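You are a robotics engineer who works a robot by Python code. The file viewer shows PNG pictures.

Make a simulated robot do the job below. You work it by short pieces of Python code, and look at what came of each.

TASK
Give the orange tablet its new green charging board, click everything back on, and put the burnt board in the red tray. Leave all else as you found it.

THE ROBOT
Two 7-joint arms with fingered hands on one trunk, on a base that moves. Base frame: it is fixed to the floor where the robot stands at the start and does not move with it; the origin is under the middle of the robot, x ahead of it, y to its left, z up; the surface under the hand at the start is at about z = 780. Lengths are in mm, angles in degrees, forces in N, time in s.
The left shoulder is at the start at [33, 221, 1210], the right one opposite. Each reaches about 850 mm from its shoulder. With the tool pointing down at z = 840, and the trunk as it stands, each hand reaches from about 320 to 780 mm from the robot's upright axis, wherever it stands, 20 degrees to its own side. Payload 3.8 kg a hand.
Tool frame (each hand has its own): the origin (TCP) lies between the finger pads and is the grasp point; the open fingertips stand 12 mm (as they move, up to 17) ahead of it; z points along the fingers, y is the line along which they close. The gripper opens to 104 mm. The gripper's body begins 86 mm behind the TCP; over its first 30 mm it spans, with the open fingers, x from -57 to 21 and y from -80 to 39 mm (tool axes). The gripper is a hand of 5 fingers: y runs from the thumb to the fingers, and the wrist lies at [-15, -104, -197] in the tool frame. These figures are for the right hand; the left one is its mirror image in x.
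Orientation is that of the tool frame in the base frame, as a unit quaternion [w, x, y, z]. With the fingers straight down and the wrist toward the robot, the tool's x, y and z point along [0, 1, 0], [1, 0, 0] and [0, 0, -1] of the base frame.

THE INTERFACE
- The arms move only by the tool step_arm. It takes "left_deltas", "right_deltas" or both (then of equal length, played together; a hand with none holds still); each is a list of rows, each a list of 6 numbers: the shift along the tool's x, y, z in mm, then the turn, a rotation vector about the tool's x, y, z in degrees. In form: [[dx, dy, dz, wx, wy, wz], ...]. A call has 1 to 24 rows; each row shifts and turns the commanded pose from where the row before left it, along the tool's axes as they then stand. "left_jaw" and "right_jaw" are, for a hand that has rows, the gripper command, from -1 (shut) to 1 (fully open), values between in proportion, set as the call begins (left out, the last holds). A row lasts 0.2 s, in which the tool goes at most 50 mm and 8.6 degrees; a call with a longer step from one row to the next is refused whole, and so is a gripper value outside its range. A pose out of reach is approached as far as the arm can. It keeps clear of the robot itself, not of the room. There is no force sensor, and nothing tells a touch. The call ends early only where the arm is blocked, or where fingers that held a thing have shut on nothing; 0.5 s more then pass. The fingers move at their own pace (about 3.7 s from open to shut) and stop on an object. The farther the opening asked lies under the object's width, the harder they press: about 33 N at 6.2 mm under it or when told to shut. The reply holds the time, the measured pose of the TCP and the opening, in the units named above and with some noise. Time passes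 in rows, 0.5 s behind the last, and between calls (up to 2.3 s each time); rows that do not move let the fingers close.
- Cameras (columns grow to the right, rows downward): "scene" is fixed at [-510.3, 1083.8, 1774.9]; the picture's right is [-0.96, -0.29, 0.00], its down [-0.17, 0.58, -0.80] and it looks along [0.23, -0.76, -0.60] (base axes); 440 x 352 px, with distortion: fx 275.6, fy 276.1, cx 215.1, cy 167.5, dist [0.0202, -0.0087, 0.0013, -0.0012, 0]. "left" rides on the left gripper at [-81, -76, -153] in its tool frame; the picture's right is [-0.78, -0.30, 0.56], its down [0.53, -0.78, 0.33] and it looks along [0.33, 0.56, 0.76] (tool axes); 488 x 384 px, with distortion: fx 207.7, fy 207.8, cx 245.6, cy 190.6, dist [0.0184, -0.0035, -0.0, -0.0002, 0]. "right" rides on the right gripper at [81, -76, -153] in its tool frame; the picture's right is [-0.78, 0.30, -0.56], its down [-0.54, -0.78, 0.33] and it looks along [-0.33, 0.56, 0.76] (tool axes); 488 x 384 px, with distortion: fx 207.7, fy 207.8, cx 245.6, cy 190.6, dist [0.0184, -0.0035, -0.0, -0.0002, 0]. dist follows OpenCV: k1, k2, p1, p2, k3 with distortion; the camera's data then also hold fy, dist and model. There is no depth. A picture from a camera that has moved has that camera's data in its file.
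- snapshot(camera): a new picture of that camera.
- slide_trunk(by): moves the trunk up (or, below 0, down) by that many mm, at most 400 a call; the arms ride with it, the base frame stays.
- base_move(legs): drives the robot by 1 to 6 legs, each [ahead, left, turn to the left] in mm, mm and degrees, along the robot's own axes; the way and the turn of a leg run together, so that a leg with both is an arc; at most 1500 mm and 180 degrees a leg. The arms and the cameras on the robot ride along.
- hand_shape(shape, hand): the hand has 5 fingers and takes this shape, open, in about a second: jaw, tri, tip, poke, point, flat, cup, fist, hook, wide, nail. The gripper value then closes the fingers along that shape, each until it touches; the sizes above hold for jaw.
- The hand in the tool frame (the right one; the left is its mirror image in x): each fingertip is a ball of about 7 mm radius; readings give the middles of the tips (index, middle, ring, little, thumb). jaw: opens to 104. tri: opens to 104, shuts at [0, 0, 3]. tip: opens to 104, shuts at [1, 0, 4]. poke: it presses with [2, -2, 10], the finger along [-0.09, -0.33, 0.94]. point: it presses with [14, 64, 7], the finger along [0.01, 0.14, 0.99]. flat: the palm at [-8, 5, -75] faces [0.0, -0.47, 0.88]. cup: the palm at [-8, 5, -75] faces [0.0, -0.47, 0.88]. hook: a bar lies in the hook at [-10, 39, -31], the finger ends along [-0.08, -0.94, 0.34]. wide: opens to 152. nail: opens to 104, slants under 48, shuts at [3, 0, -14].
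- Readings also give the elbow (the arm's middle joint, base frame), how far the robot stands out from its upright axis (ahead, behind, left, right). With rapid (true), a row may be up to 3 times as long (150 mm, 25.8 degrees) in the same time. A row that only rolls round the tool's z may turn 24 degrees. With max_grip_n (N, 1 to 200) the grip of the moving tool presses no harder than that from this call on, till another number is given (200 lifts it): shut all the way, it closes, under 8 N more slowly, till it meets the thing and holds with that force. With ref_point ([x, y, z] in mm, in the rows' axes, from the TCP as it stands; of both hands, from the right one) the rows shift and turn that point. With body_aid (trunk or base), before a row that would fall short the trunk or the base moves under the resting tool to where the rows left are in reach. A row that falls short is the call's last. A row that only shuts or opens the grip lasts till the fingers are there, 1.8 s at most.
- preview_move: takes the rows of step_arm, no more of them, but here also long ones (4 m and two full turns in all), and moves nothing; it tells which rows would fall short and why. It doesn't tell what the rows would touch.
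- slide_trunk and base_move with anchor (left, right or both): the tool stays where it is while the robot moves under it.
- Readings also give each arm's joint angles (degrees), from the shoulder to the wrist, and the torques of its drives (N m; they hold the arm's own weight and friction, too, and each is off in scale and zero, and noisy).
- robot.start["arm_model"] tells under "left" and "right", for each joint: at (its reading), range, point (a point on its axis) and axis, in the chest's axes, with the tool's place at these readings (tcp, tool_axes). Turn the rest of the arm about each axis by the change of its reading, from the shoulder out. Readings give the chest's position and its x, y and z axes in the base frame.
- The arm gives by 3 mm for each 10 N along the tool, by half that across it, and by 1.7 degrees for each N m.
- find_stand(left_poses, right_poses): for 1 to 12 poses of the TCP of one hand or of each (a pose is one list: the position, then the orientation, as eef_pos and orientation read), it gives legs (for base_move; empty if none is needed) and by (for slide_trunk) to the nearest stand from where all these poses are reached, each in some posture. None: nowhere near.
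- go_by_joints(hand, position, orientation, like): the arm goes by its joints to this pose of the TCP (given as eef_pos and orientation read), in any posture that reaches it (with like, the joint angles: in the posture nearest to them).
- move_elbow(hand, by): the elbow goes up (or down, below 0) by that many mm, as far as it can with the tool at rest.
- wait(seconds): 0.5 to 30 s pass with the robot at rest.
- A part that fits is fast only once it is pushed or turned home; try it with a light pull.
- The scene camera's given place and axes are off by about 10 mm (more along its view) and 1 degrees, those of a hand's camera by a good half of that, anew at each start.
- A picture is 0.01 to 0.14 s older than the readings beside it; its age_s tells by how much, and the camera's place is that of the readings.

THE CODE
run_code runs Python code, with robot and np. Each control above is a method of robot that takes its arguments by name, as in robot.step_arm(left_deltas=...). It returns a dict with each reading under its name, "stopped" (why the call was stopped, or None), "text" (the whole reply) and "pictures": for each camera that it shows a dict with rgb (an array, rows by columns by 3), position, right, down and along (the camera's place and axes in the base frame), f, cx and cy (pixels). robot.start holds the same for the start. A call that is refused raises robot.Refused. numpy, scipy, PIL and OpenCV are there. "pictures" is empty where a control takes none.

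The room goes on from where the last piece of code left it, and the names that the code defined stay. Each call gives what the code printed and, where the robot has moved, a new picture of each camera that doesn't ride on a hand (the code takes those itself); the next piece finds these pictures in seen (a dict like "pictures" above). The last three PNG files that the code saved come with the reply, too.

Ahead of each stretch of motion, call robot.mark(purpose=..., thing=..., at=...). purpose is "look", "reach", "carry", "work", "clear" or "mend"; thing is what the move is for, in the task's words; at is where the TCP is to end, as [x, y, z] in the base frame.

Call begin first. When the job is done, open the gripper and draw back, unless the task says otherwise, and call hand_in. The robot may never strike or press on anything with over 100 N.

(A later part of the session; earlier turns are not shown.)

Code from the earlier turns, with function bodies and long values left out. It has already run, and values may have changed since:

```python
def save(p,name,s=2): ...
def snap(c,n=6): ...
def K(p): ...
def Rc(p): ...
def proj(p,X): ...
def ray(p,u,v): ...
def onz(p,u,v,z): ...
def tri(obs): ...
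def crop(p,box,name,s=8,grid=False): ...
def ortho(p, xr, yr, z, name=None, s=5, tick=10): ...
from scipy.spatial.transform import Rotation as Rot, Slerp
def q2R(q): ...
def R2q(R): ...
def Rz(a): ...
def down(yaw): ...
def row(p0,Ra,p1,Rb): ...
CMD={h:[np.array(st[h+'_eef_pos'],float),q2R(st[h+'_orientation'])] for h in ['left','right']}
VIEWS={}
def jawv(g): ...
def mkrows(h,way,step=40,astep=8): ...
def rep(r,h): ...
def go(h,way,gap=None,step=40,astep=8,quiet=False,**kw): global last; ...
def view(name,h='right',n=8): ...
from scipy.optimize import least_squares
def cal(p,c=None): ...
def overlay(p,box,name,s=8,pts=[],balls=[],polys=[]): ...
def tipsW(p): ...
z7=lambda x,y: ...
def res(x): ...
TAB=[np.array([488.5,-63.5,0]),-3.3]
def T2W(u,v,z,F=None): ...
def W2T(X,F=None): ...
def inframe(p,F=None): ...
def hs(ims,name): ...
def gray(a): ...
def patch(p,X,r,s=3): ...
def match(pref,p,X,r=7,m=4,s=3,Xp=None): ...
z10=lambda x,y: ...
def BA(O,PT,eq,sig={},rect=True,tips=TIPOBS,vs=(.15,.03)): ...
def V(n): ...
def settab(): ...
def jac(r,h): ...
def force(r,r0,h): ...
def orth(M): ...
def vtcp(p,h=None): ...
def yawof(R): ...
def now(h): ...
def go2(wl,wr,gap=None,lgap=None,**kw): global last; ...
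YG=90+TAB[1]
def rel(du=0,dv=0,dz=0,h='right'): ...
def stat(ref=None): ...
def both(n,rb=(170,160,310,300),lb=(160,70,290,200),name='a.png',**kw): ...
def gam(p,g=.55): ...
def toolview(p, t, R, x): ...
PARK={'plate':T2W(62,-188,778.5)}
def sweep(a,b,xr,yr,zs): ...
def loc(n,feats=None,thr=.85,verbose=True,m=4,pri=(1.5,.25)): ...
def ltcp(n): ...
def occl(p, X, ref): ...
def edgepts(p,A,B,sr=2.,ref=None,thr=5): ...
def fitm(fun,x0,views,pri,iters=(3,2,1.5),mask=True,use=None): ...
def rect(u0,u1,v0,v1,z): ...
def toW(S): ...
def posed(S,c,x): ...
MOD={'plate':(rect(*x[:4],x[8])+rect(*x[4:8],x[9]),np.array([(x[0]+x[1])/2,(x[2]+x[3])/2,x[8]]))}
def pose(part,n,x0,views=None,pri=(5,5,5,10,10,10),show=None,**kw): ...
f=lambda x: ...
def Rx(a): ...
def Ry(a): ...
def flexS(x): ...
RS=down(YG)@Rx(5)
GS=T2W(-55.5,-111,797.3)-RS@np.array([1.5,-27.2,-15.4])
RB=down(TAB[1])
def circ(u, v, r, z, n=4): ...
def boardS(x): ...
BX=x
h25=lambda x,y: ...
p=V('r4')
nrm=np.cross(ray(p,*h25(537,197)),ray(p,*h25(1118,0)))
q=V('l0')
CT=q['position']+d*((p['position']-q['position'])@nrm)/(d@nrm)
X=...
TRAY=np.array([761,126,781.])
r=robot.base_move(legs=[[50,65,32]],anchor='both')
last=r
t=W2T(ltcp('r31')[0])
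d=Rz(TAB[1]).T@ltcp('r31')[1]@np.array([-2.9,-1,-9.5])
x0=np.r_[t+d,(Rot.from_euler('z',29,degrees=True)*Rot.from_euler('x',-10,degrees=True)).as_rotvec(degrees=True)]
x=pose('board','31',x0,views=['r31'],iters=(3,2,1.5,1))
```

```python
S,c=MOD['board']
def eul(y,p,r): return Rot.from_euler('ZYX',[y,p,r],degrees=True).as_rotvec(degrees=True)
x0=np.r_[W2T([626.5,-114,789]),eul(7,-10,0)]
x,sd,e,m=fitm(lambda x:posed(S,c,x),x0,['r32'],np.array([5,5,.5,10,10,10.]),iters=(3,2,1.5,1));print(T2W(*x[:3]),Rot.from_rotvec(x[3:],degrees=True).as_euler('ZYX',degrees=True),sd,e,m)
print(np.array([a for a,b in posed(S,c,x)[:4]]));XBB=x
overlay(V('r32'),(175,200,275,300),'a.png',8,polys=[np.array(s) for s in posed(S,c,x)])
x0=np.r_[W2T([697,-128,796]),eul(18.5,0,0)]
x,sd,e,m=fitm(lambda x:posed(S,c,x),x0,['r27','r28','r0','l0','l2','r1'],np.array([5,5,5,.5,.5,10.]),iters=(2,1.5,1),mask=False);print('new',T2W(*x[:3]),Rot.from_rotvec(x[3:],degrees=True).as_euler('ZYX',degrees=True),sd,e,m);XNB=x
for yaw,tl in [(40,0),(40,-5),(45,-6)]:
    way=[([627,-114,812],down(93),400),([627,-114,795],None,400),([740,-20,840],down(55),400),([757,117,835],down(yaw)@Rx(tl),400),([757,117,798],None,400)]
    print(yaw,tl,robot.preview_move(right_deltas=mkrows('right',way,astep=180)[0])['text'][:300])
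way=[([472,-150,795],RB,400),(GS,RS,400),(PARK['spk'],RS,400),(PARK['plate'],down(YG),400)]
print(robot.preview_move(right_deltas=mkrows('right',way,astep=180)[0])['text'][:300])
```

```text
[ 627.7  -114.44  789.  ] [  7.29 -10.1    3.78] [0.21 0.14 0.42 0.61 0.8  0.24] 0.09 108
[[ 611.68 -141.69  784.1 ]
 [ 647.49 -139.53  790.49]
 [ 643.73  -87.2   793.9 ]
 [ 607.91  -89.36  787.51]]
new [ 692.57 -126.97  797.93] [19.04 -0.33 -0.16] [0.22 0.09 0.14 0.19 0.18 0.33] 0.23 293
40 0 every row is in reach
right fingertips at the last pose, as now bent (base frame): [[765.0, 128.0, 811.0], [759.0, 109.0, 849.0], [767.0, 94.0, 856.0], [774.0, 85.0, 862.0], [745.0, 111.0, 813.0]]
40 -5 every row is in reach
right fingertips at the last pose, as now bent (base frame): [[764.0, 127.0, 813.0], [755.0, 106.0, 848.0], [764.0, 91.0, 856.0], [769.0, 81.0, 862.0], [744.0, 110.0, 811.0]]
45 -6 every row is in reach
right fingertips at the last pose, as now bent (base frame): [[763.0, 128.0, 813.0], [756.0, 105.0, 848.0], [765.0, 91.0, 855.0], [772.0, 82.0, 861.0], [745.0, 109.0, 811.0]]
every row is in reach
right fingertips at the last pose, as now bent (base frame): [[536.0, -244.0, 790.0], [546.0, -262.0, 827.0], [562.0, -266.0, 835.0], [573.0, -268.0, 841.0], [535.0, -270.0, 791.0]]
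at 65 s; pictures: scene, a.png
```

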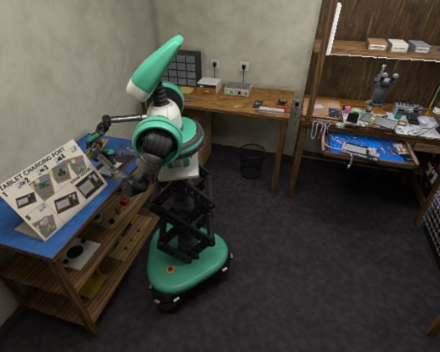

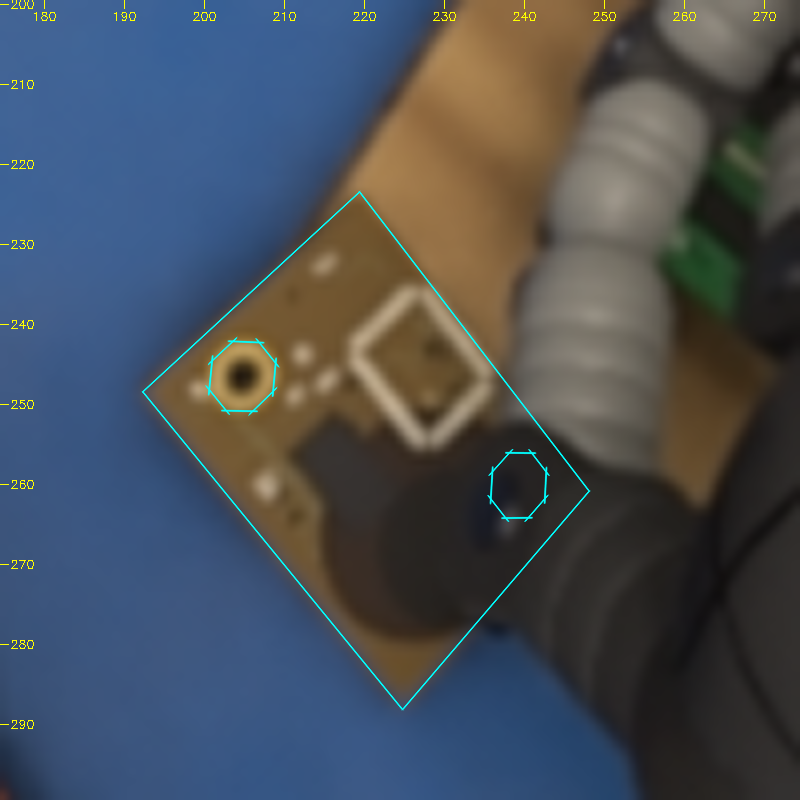

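```python
G=np.array([628.5,-115,794.])
robot.mark(purpose='mend',thing='burnt board (pick it up again)',at=G.tolist())
last=robot.hand_shape(shape='tip',hand='right')
tg=G+[0,0,13]
go('right',[(tg+[0,0,5],down(93.5)),(tg,None),(tg,None)],gap=67);stat();Rfree=last
view('r33');loc('r33');t,R=ltcp('r33');print(t)
p=V('r33');T=t+VIEWS['r33']['tips']@R.T;print(T[0],T[4])
x,sd,e,m=fitm(lambda x:posed(S,c,x),XBB,['r32','r33'],np.array([5,5,3,10,10,10.]),iters=(3,2,1.5,1));print(T2W(*x[:3]),Rot.from_rotvec(x[3:],degrees=True).as_euler('ZYX',degrees=True),sd,e,m);print(np.array([a for a,b in posed(S,c,x)[:4]]))
overlay(p,(170,160,310,310),'a.png',7,polys=[np.array(s) for s in posed(S,c,x)],balls=[(T[0],7),(T[4],7)])
```

```text
right t 68.1 pos [628.2, -113.5, 806.7] err [-0.3  1.5 -0.3] rot [-0.1 -0.1 -0.2] gap 69.6 tq [12.9, 7.45, 7.59, 3.67, 0.66, 0.12, 0.03] 
  T [140.76 -39.34 807.11] yaw 97.28 F (array([  2.1,   3.1, -10.9]), -7.6) tips [0.1, 40.4, 4.0] [-0.5, -42.7, 3.5]
r33 shift [ 1.46 -0.92  0.5 ] rot [0.14 0.28 0.12] {'t2': 0.2, 't3': 0.1, 't4': 0.1, 'can': 0.3, 'yn': 0.2, 'yf': 0.3}
[ 627.93 -116.47  807.1 ]
[625.32 -76.18 802.83] [ 631.07 -159.08  803.88]
[ 628.72 -114.89  786.97] [  7.13 -12.55   4.7 ] [0.08 0.06 0.19 0.46 0.47 0.15] 0.14 233
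[[ 612.93 -142.04  780.91]
 [ 648.45 -140.    788.82]
 [ 644.51  -87.74  793.03]
 [ 608.99  -89.78  785.11]]
at 68 s; pictures: scene, a.png
```

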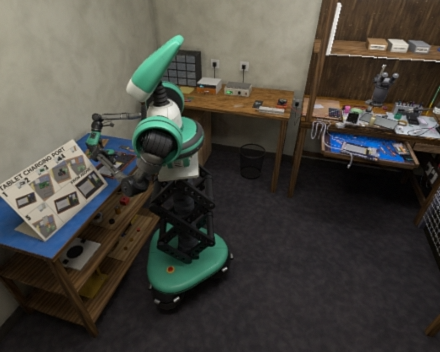

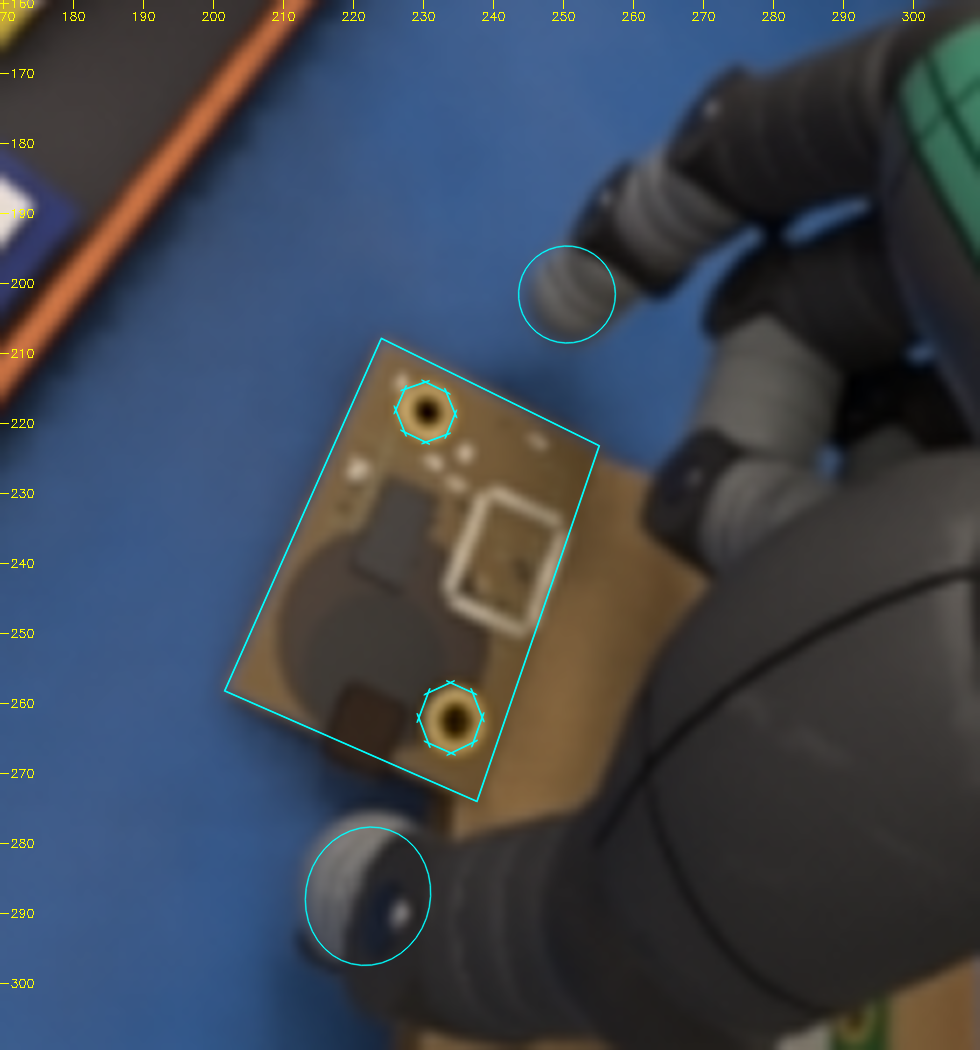

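```python
tg=CMD['right'][0]+[0,1,-14]
go('right',[(tg+[0,0,4],None,5),(tg,None,2),(tg,None)]);stat()
go('right',[(tg,None)]*2,gap=38,max_grip_n=12);stat();view('r34')
tg=tg+[-2,0,22]
go('right',[(tg,None,6)]);stat();view('r35')
hs([overlay(V(n),(185,175,295,310),None,6) for n in ['r34','r35']],'a.png')
```

```text
right t 69.4 pos [629.4, -114.4, 792.2] err [ 0.9 -0.4 -0.8] rot [-0.1 -0.1 -0.2] gap 69.6 tq [13.33, 7.72, 7.33, 3.58, 0.72, 0.14, -0.01] 
  T [142.22 -38.42 793.12] yaw 97.09 F (array([-0.1, -0.1, -0.2]), -0.3) tips [0.1, 40.4, 4.0] [-0.5, -42.7, 3.5]
right t 70.9 pos [629.4, -114.4, 792.5] err [ 0.9 -0.4 -0.5] rot [-0.2 -0.1 -0.2] gap 48.6 tq [12.88, 7.47, 7.45, 3.87, 0.8, 0.04, 0.01] 
  T [142.31 -38.46 793.44] yaw 97.1 F (array([ 0.4, -0.3, -0.3]), -0.7) tips [1.0, 29.0, 3.9] [0.6, -35.5, 3.6]
right t 72.4 pos [626.0, -114.6, 816.0] err [-0.5 -0.6  1. ] rot [-0.2 -0.1 -0.2] gap 48.6 tq [12.72, 8.16, 7.79, 3.63, 0.79, 0.1, 0.02] 
  T [139.2  -38.24 816.51] yaw 97.16 F (array([ 0.2,  0.1, -0.8]), -0.7) tips [1.0, 29.0, 3.9] [0.6, -35.5, 3.6]
at 72 s; pictures: scene, a.png
```

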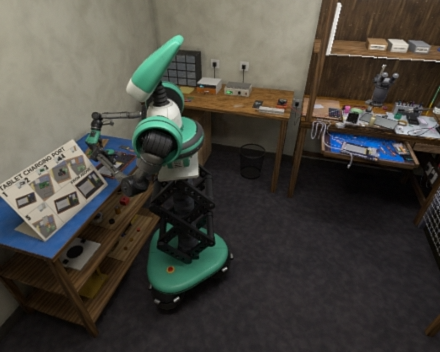

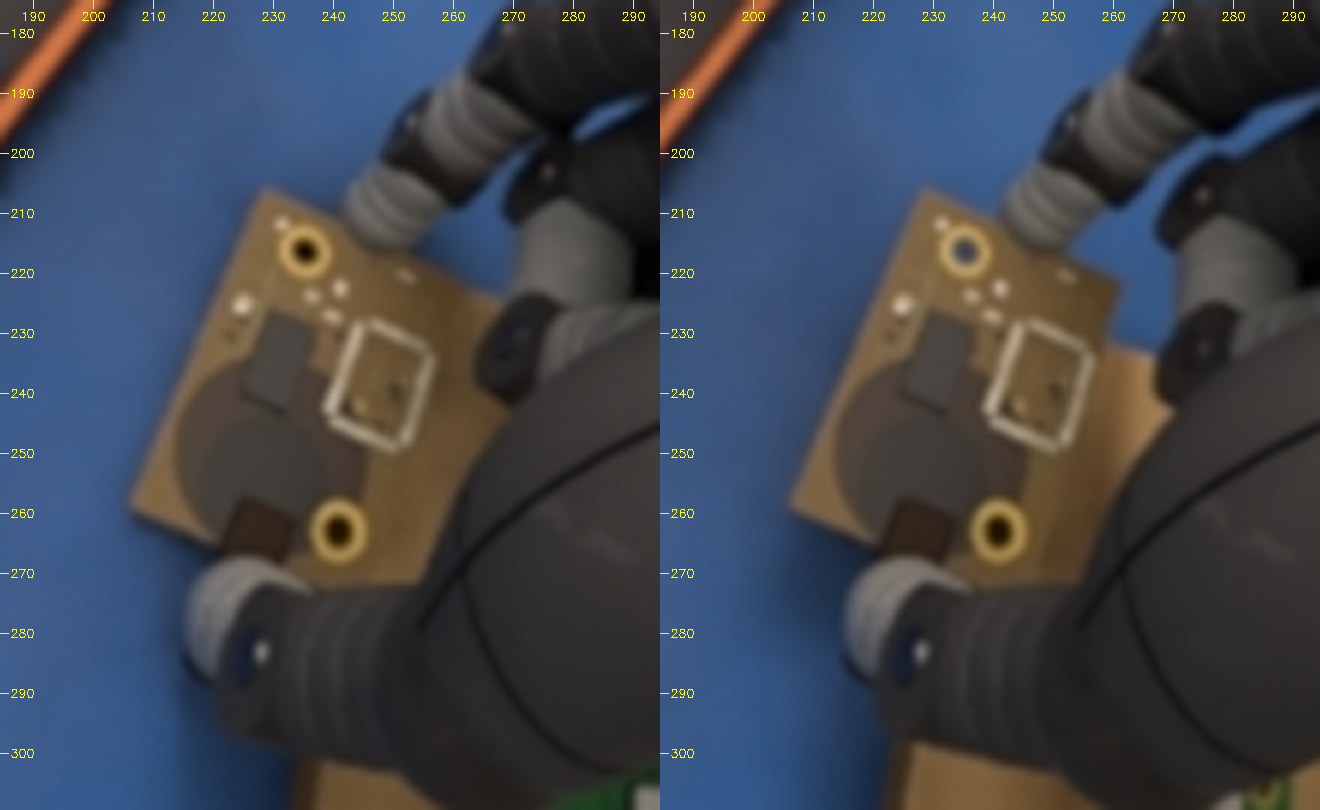

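```python
TRAY=np.array([757,118,796.5]);RT=down(42)@Rx(-2)
robot.mark(purpose='carry',thing='burnt board to the red tray',at=TRAY.tolist())
go('right',[([730,-20,832],down(60),30),([752,60,830],down(47),40),([757,118,824],RT,30)]);stat();Rfree=last
view('r36');view('l36','left');save(VIEWS['r36'],'a.png',2.5);print(last['right_elbow'],last['chest position'],last['left_eef_pos'])
ortho(V('r36'),(650,860),(40,260),805,'b.png',4)
```

```text
right t 74.8 pos [758.0, 118.3, 824.6] err [1.  0.3 0.6] rot [-0.1 -0.1  0. ] gap 48.6 tq [18.1, 1.24, 4.88, 5.36, 0.23, 0.78, 0.05] 
  T [253.48 201.1  825.99] yaw 45.81 F (array([-3.1, -2.1, -0.6]), -4.6) tips [1.0, 29.0, 3.9] [0.6, -35.5, 3.6]
[389.7, -99.5, 1078.7] [18.3, 45.9, 1213.3] [461.4, -34.8, 815.4]
at 75 s; pictures: scene, a.png, b.png
```

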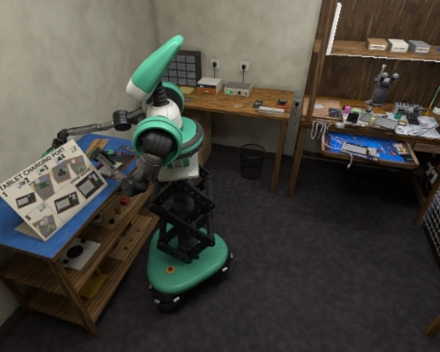

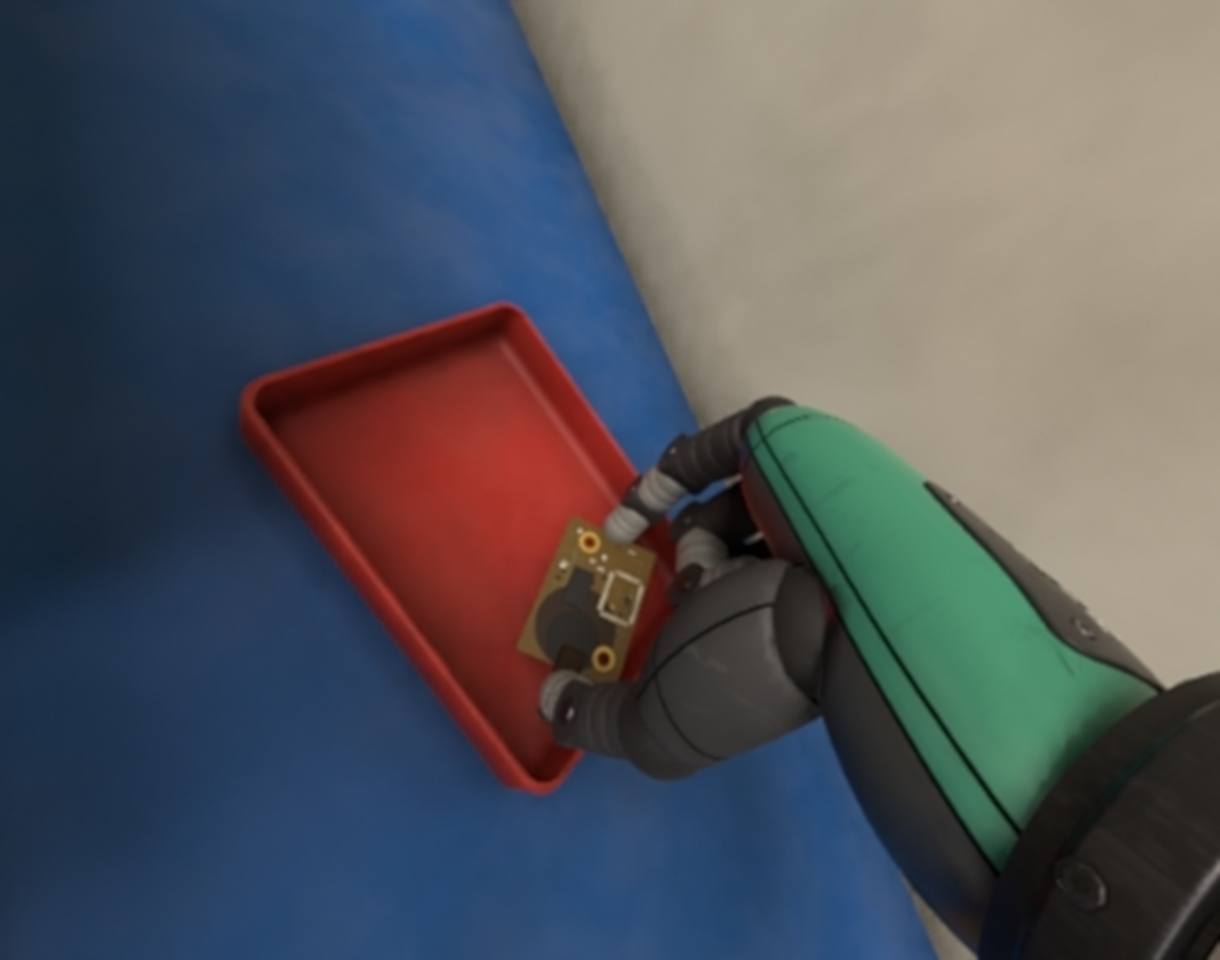

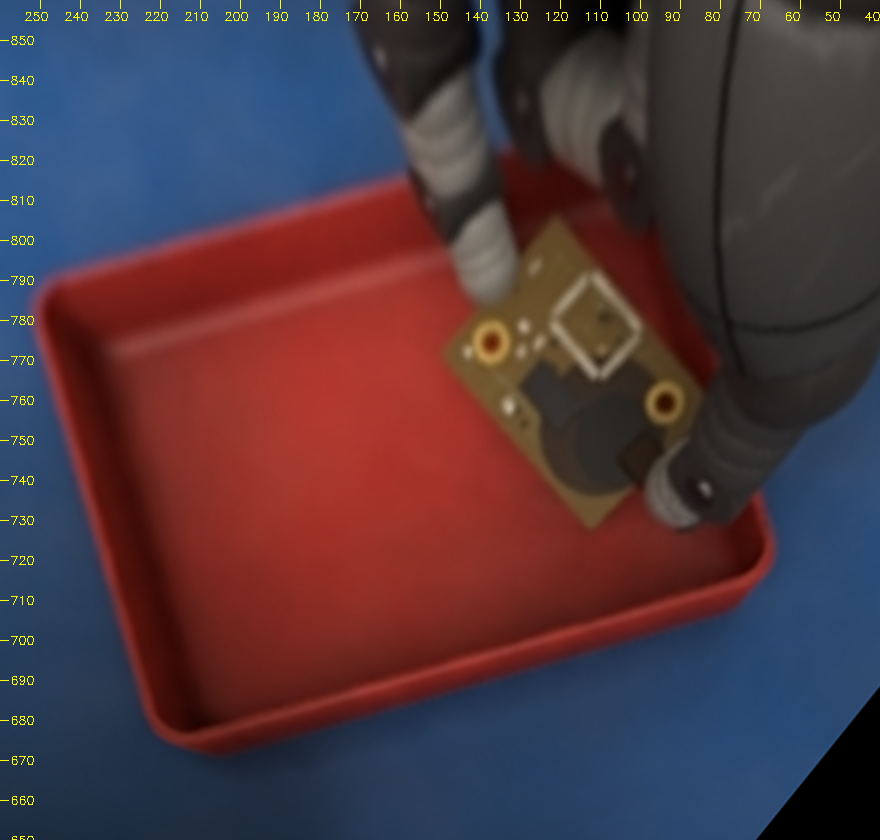

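```python
tg=np.array([757,119,795.5])
go('right',[(tg+[0,0,7],None,11),(tg,None,3)]);stat()
robot.mark(purpose='clear',thing='burnt board',at=[755,115,830])
go('right',[(tg,None)],gap=59);stat()
go('right',[([756,117,830],None,18)]);view('r37');save(VIEWS['r37'],'a.png',2.5)
RN=down(15.2);GN=np.array([692.6,-127,803.4])+RN@[3.5,1.5,0]
robot.mark(purpose='reach',thing='new green charging board',at=GN.tolist())
tg=GN+[0,0,17]
go('right',[([740,20,836],down(34),35),(tg+[3,12,6],RN,38),(tg,None),(tg,None)],gap=47);stat();Rfree=last
view('r38');t,R=ltcp('r38');print(t)
p=V('r38');T=t+VIEWS['r38']['tips']@R.T;print(T[0],T[4])
x,sd,e,m=fitm(lambda x:posed(S,c,x),XNB,['r38'],np.array([5,5,3,.3,.3,10.]),iters=(4,3,2,1.5,1));print(T2W(*x[:3]),x[3:],sd,e,m,'in tool',R.T@(T2W(*x[:3])-t))
overlay(p,(170,160,310,310),'b.png',7,polys=[np.array(s) for s in posed(S,c,x)],balls=[(T[0],7),(T[4],7)])
x,sd,e,m=fitm(lambda x:posed(S,c,x),x,['r38','r27','r28','r0'],np.array([5,5,3,.3,.3,10.]),iters=(2,1.5,1));print(T2W(*x[:3]),x[3:],sd,e,m,'in tool',R.T@(T2W(*x[:3])-t))
```

```text
right t 76.1 pos [755.9, 117.8, 797.6] err [-1.1 -1.2  2.1] rot [-0.1 -0.2  0. ] gap 47.1 tq [16.16, 0.28, 3.36, 4.05, 0.25, 0.4, 0.01] 
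  T [253.86 201.49 798.59] yaw 45.89 F (array([ 0.3, -1. ,  3.8]), 3.4) tips [-0.7, 29.2, 4.0] [0.9, -34.9, 2.9]
right t 77.4 pos [756.2, 118.2, 797.4] err [-0.8 -0.8  1.9] rot [-0.  -0.1  0.1] gap 64.5 tq [16.75, 0.16, 3.32, 3.85, 0.2, 0.28, -0.07] 
  T [254.05 201.92 798.33] yaw 45.88 F (array([ 1.2, -0. ,  2.8]), 3.8) tips [-1.2, 36.3, 3.8] [1.4, -42.1, 3.1]
right t 78.2 pos [754.1, 116.9, 828.3] err [-1.9 -0.1 -1.7] rot [-0.2 -0.2  0.1] gap 63.1 tq [18.53, 0.88, 5.4, 5.59, 0.39, 0.67, -0.04] 
right t 80.4 pos [690.9, -121.8, 820.9] err [-2.2  1.4  0.5] rot [-0.   0.2  0.1] gap 47.3 tq [12.28, 7.85, 8.55, 3.68, -0.02, 0.61, -0.05] 
  T [205.04 -42.53 823.84] yaw 19.03 F (array([ 1. ,  4. , -2.2]), 0.8) tips [0.0, 30.3, 4.2] [0.6, -32.6, 2.6]
[ 690.85 -122.26  823.84]
[ 720.08 -114.31  819.58] [ 659.22 -130.22  821.3 ]
[ 691.11 -124.19  800.85] [-0.21 -0.07 18.7 ] [0.28 0.15 0.58 0.25 0.44 0.16] 0.12 121 in tool [-1.97 -0.21 22.99]
[ 692.37 -125.17  798.07] [-1.32 -1.42 18.14] [0.08 0.06 0.08 0.21 0.17 0.18] 0.19 280 in tool [-3.25  0.75 25.77]
at 80 s; pictures: scene, a.png, b.png
```

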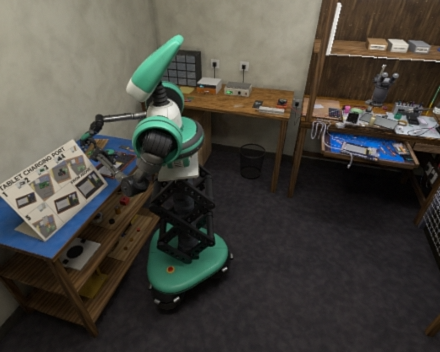

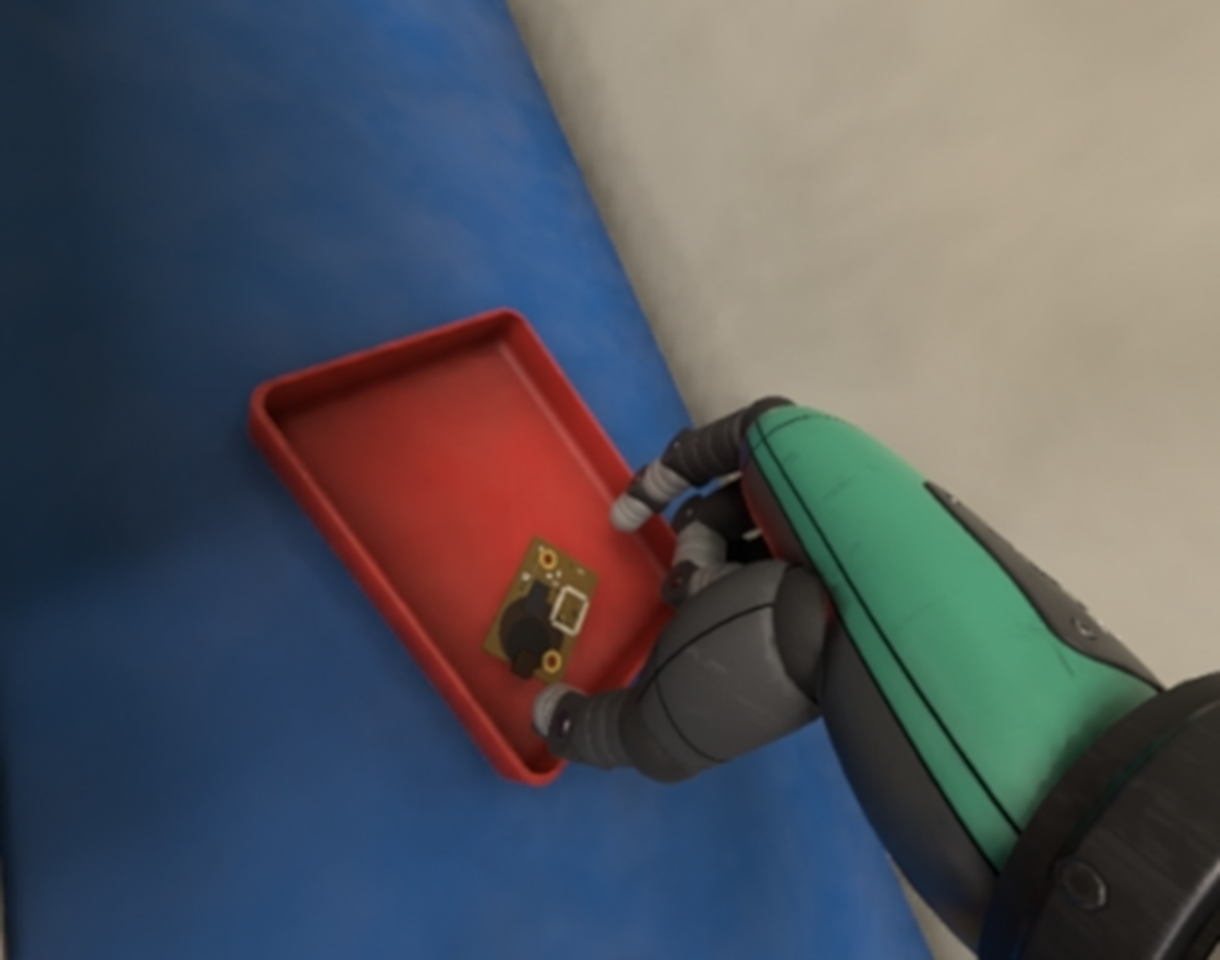

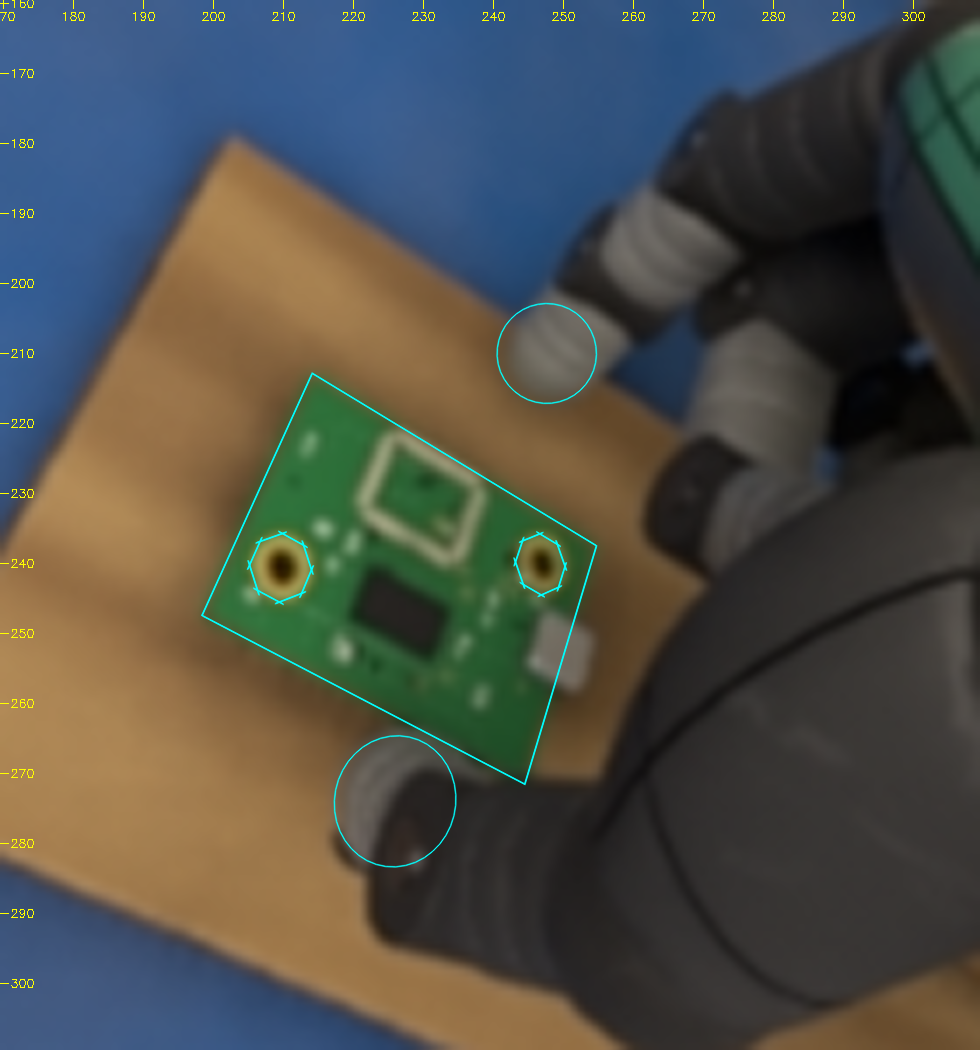

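```python
def mono(part,n,x0,pri=(5,5,5,10,10,10),iters=(3,2,1.5,1),show=None):
    S,c=MOD[part];x,sd,e,m=fitm(lambda x:posed(S,c,x),x0,[n],np.array(pri,float),iters=iters);t,R=ltcp(n)
    print(part,n,'mono',x,'sd',sd,e,m,'in tool',R.T@(T2W(*x[:3])-t))
    if show: overlay(V(n),(180,170,300,300),show,7,polys=[np.array(s) for s in posed(S,c,x)])
    return x
def guess(n,it,yaw):
    t,R=ltcp(n);return np.r_[W2T(t+R@np.array(it,float)),0,0,yaw]
mono('board','r27',np.r_[c,0,0,0],pri=(5,5,3,.3,.3,10))
tg=CMD['right'][0]+RN@[1.3,1.1,17.5]
go('right',[(tg+[0,0,4],None,7),(tg,None,2),(tg,None)]);stat()
view('r39');x=mono('board','r39',guess('r39',[-3.3,-1.3,5.5],19),pri=(5,5,3,.3,.3,10),show='a.png')
```

```text
board r27 mono [-12.29 -87.76 789.03   0.19  -0.03   0.05] sd [0.22 0.21 0.49 0.31 0.27 0.19] 0.06 108 in tool [-3.62  0.29  6.35]
right t 81.4 pos [692.8, -122.2, 803.1] err [-1.1 -0.5  0.2] rot [-0.   0.2  0.1] gap 47.3 tq [11.98, 7.64, 8.81, 3.95, -0.12, 0.75, 0.05] 
  T [206.46 -43.11 803.48] yaw 19.18 F (array([-1. , -0.3,  0.4]), -0.8) tips [0.0, 30.3, 4.2] [0.6, -32.6, 2.6]
board r39 mono [205.62 -45.32 799.26  -1.34   0.26  18.67] sd [0.28 0.16 0.53 0.39 0.4  0.18] 0.11 124 in tool [-1.81 -1.51  4.23]
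at 81 s; pictures: scene, a.png
```

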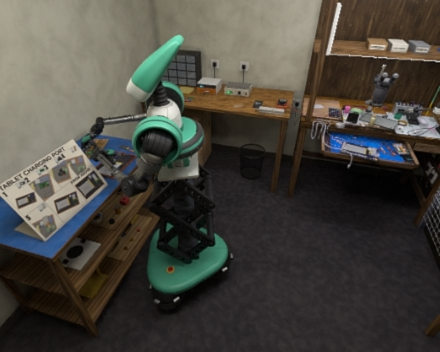

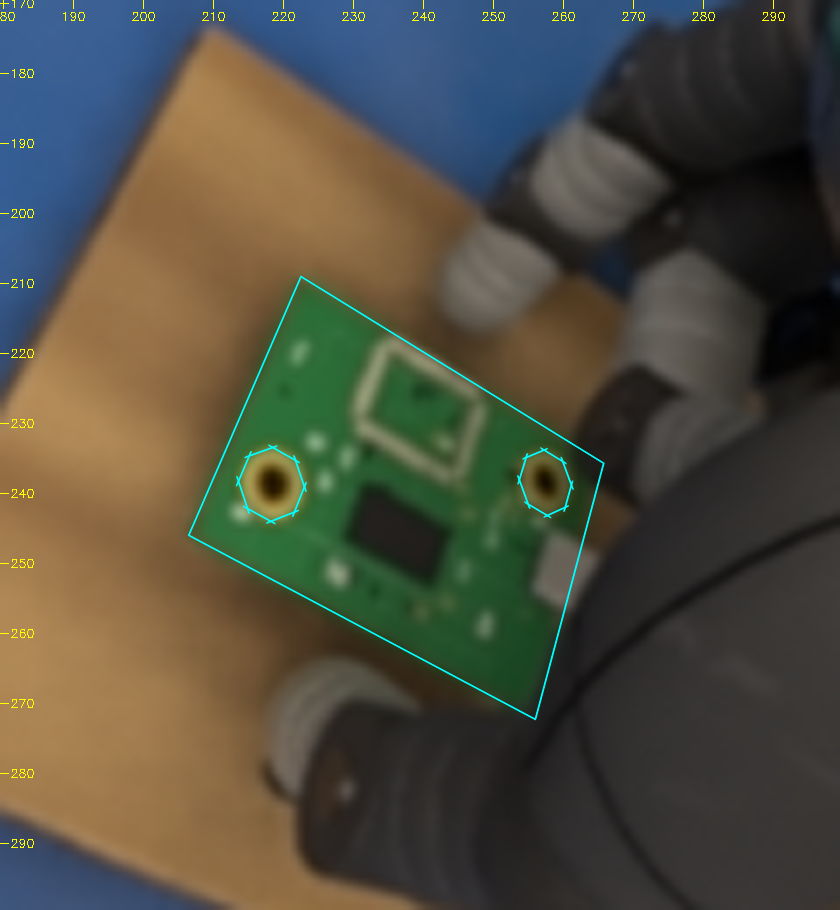

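```python
tg=CMD['right'][0]+RN@[1.4,0,-.7]
go('right',[(tg,None)],gap=41,quiet=True)
go('right',[(tg,None)]*2,gap=24,max_grip_n=12);stat()
view('r40');x=mono('board','r40',guess('r40',[-3.3,-1.3,5.5],19))
robot.mark(purpose='carry',thing='new green charging board into the tablet',at=T2W(-11,-84.5,795).tolist())
go('right',[(tg+[0,0,5],None,3),(tg+[-6,0,18],None,8)]);stat()
view('r41');x=mono('board','r41',guess('r41',[-3.3,-1.3,5.5],19))
hs([overlay(V(n),(185,175,295,310),None,6) for n in ['r40','r41']],'a.png')
```

```text
right t 83.6 pos [695.5, -119.5, 806.7] err [2.  0.8 3.1] rot [ 0.1 -0.1  0.2] gap 26.1 tq [8.91, 7.28, 6.63, 2.95, 0.1, 0.17, 0.0] 
  T [206.94 -41.41 807.22] yaw 19.05 F (array([-0. , -0.6,  5.1]), 4.7) tips [0.6, 16.1, 3.3] [-0.3, -17.6, 1.8]
board r40 mono [204.12 -43.47 805.42  -9.49  14.53  16.94] sd [0.72 0.31 1.37 0.51 0.63 0.32] 0.11 67 in tool [-1.02 -3.34  1.8 ]
right t 85.1 pos [688.2, -118.0, 819.9] err [ 0.7  2.3 -1.7] rot [0.  0.3 0.2] gap 23.2 tq [12.11, 7.66, 8.71, 3.66, -0.02, 0.67, -0.02] STOP: stopped in row 4 (right hand): the held thing left the tool; the commanded pose is now the measured one
time: 85.1
left_eef_pos: [461.5, -35.2, 815.3]
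left_orientation: [0.119, 0.978, 0.17, 0.02]
left_finger_gap: 0.0
left_shape: poke
left_fingertips: [[-2.0, 0.9, 3.9], [8.5, -3.5, -46.9], [25.7, -6.6, -54.8], [36.7, -8.8, -62.6], [-5.1, -3.4, -41.1]]
left_joint angles: [30.2, -8.2, -47.3, 75.2, 50.2, -61.9, -49.3]
left_joint torques: [11.63, -7.44, 1.53, 8.23, 0.62, 0.64, -0.04]
left_elbow: [134.2, 256.9, 961.6]
right_eef_pos: [688.2, -118.0, 819.9]
right_orientation: [-0.002, 0.606, 0.795, -0.001]
right_finger_gap: 23.2
right_shape: tip
right_fingertips: [[-0.8, 20.2, 4.5], [-8.8, -3.4, -50.8],
  T [200.84 -39.67 820.61] yaw 19.08 F (array([-0.4, -0.2,  0.3]), -0.3) tips [-0.8, 20.2, 4.5] [-0.7, -19.6, 2.6]
board r41 mono [201.07 -43.14 814.79 -13.76  12.39  15.81] sd [1.43 0.62 2.86 1.22 1.22 0.73] 0.19 50 in tool [-3.36 -0.9   5.83]
at 85 s; pictures: scene, a.png
```

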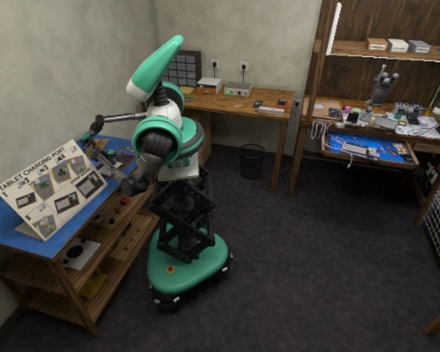

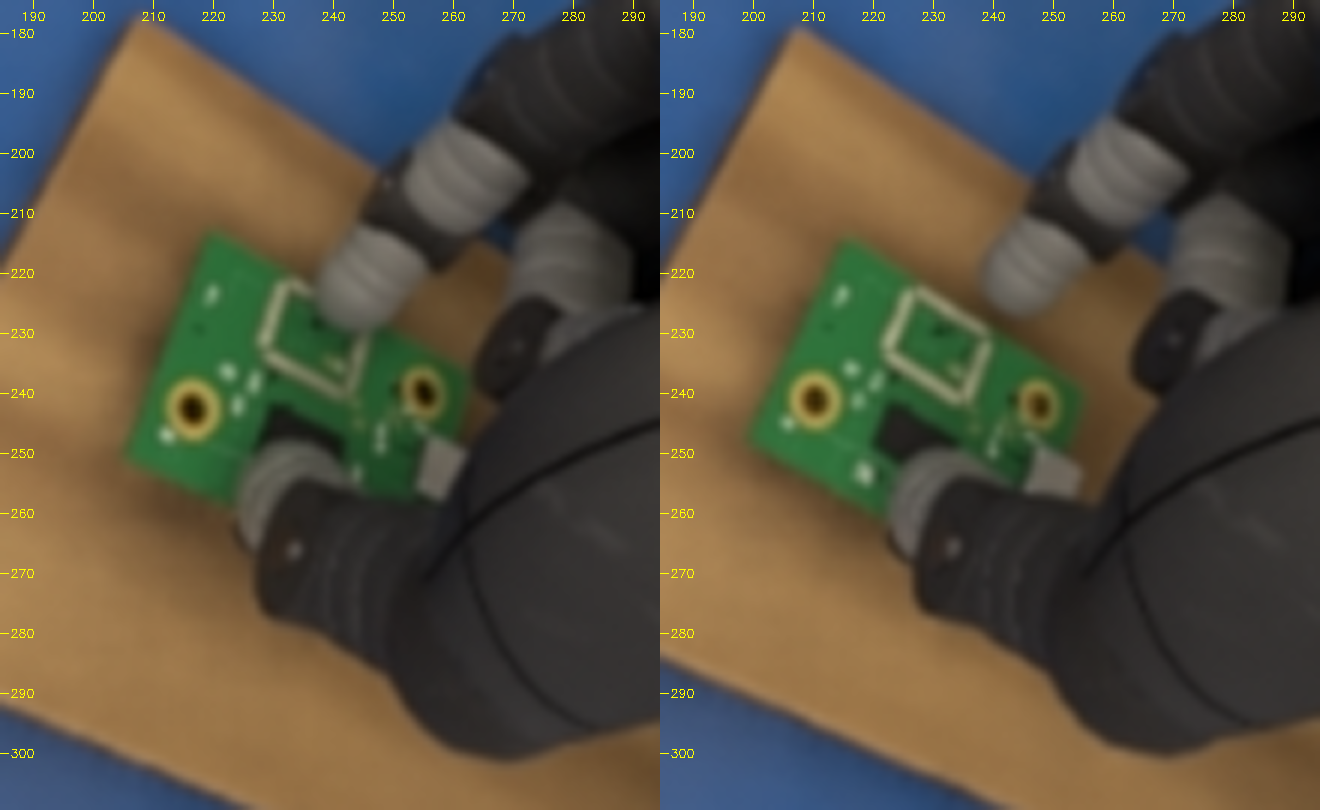

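```python
def sync():
    for h in ['left','right']: CMD[h]=[np.array(last[h+'_eef_pos'],float),q2R(last[h+'_orientation'])]
CMD['right']=[np.array(last['right_eef_pos'],float),q2R(last['right_orientation'])]
x=mono('board','r41',guess('r41',[-3.3,-1.3,23],16),pri=(5,5,3,3,3,10),iters=(4,3,2,1.5,1),show='a.png')
x=mono('board','r41',np.r_[x[:2],ltcp('r41')[0][2]-22.7,0,0,x[5]],pri=(5,5,.1,.1,.1,10))
t,R=ltcp('r41');it=R.T@(T2W(*x[:3])-t)
if abs(x[5]-17)<6 and np.abs(it[:2]).max()<8:
    RN=down(x[5]+TAB[1]);B=CMD['right'][0]+CMD['right'][1]@it
    tg=B-RN@[-3.6,-1,3.5];print(B,tg)
    robot.mark(purpose='mend',thing='new green charging board (grip it lower)',at=tg.tolist())
    go('right',[(tg+[0,0,12],RN,3),(tg+[0,0,3],None,4.5),(tg,None,3),(tg,None)],gap=44);stat();Rfree=last
    view('r42');x=mono('board','r42',guess('r42',[-3.6,-1,3.5],x[5]),pri=(5,5,3,.3,.3,10),show='b.png')
```

```text
board r41 mono [199.57 -42.32 800.02  -0.56   1.4   16.96] sd [0.44 0.23 0.91 0.45 0.71 0.19] 0.11 116 in tool [-2.09 -1.99 20.6 ]
board r41 mono [200.5  -42.75 797.96  -0.06  -0.02  17.09] sd [0.08 0.06 0.11 0.12 0.1  0.18] 0.12 113 in tool [-2.81 -1.23 22.66]
[ 687.65 -121.01  797.24] [ 687.8  -117.28  800.74]
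right t 87.0 pos [686.8, -118.2, 801.6] err [-1.  -0.9  0.9] rot [-0.2  0.1 -0.2] gap 43.1 tq [12.22, 7.43, 8.44, 3.84, -0.05, 0.75, -0.08] 
  T [199.94 -38.49 802.21] yaw 16.95 F (array([-1. , -0.4,  0.8]), -0.5) tips [0.0, 29.1, 3.6] [0.0, -30.3, 3.0]
board r42 mono [200.07 -42.36 800.5   -0.69   1.13  16.89] sd [0.42 0.24 0.8  0.5  0.64 0.22] 0.11 112 in tool [-3.75 -1.    1.7 ]
at 87 s; pictures: scene, a.png, b.png
```

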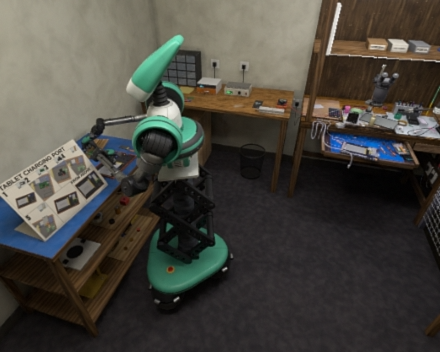

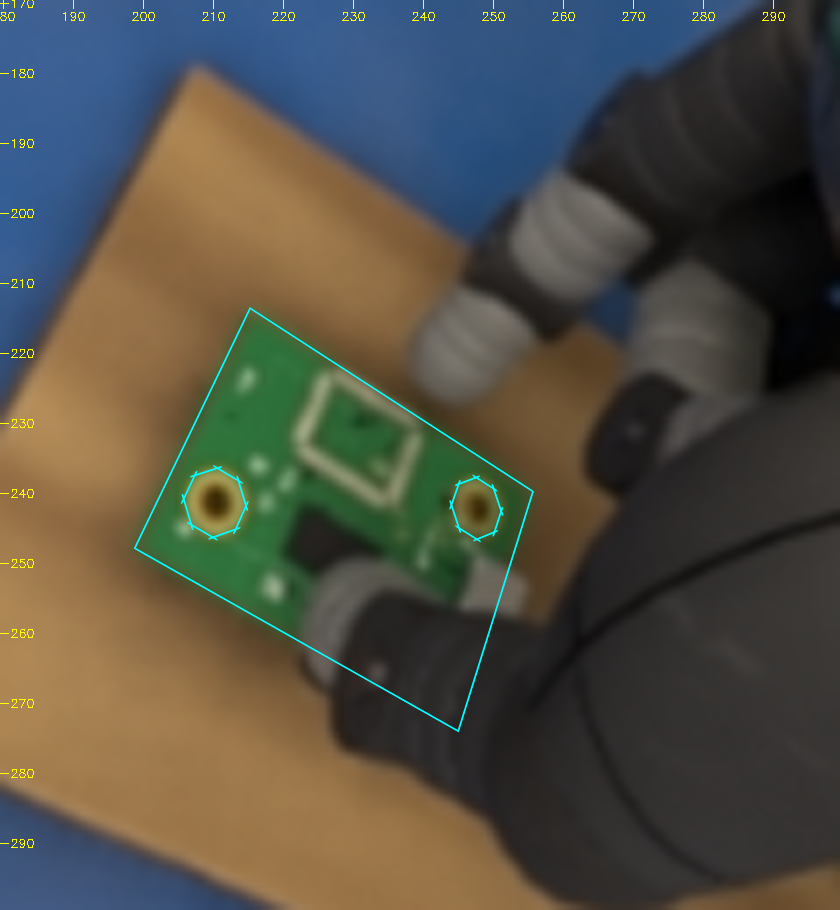

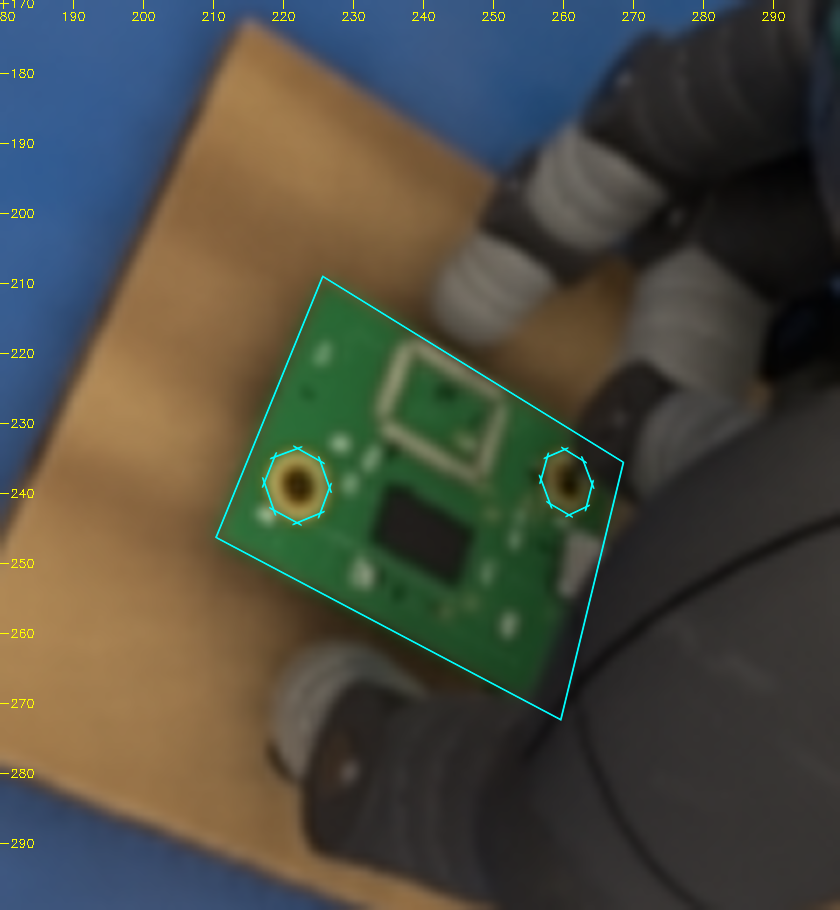

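```python
tg=CMD['right'][0].copy()
go('right',[(tg,None)]*2,gap=24,max_grip_n=10);stat()
view('r43');x=mono('board','r43',guess('r43',[-3.7,-1,2.5],17));ns=['r43']
tp=np.array(last['right_fingertips'])
if tp[0,1]-tp[4,1]>44 and force(last,Rfree,'right')[1]<2.5:
    robot.mark(purpose='carry',thing='new green charging board into the tablet',at=T2W(-11,-84.5,794).tolist())
    go('right',[(tg+[0,0,4],None,4),(tg+[-4,0,13],None,10)]);stat()
    view('r44');x=mono('board','r44',guess('r44',[-3.7,-1,2.5],17));ns.append('r44')
hs([overlay(V(n),(185,175,295,310),None,6) for n in ns],'a.png')
```

```text
right t 88.5 pos [688.1, -118.4, 804.1] err [ 0.3 -1.1  3.4] rot [-0.1  0.1 -0.2] gap 26.0 tq [9.94, 7.75, 7.13, 3.56, 0.03, 0.26, 0.0] 
  T [201.08 -39.04 805.17] yaw 16.88 F (array([1.5, 0.4, 2.1]), 3.8) tips [1.8, 12.6, 2.3] [0.5, -14.8, 1.1]
board r43 mono [204.51 -44.25 798.22  -0.75   4.5   15.19] sd [1.19 0.65 2.03 1.03 1.14 0.44] 0.2 45 in tool [-5.99  1.79  6.95]
at 88 s; pictures: scene, a.png
```

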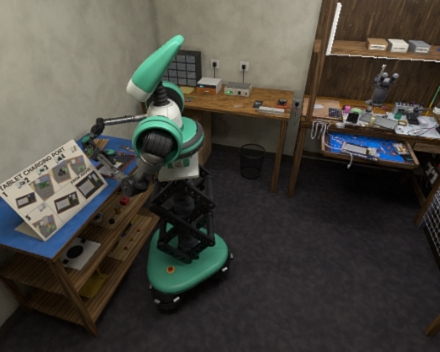

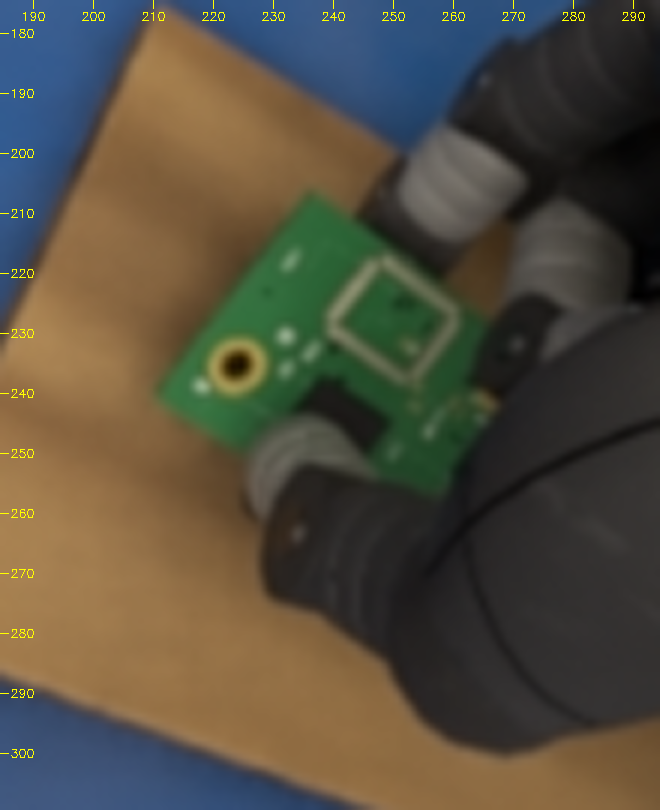

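```python
p=V('r43');t,R=ltcp('r43')
obj=np.array([[BX[1],BX[3],0],[BX[0],BX[3],0],[BX[5],BX[6],0],[BX[7],BX[8],0],[5,-75,1],[5,-92.5,1],[-9,-92.5,1],[-9,-75,1]])-[c[0],c[1],0]
uv=np.array([[236.3,206],[210,240.5],[224,235.3],[264.5,243.5],[248.3,216.7],[260.7,227],[252.5,238.7],[238.7,228]])
f=lambda x:(proj(p,[T2W(*(Rot.from_rotvec(x[3:],degrees=True).apply(o)+x[:3])) for o in obj])-uv).ravel()
x0=guess('r43',[-3.7,-1,0],17);x0[3:]=eul(17,-25,0);so=least_squares(f,x0);x=so.x
print(x,Rot.from_rotvec(x[3:],degrees=True).as_euler('ZYX',degrees=True),np.std(so.fun),R.T@(T2W(*x[:3])-t))
print(np.array([R.T@(a-t) for a,b in posed(S,c,x)[:4]]))
T=t+VIEWS['r43']['tips']@R.T
overlay(gam(p,.7),(195,185,285,290),'a.png',9,polys=[np.array(s) for s in posed(S,c,x)],balls=[(T[0],6),(T[4],7)])
view('l43','left');save(VIEWS['l43'],'b.png',2.5)
```

```text
[200.85 -43.46 807.86   5.86 -19.28   8.18] [  7.47 -19.62   4.63] 0.8810002183964132 [-4.16 -1.51 -2.69]
[[-27.33 -22.01   5.43]
 [-32.92  11.84  -6.87]
 [ 19.01  19.   -10.81]
 [ 24.61 -14.85   1.48]]
at 88 s; pictures: a.png, b.png
```

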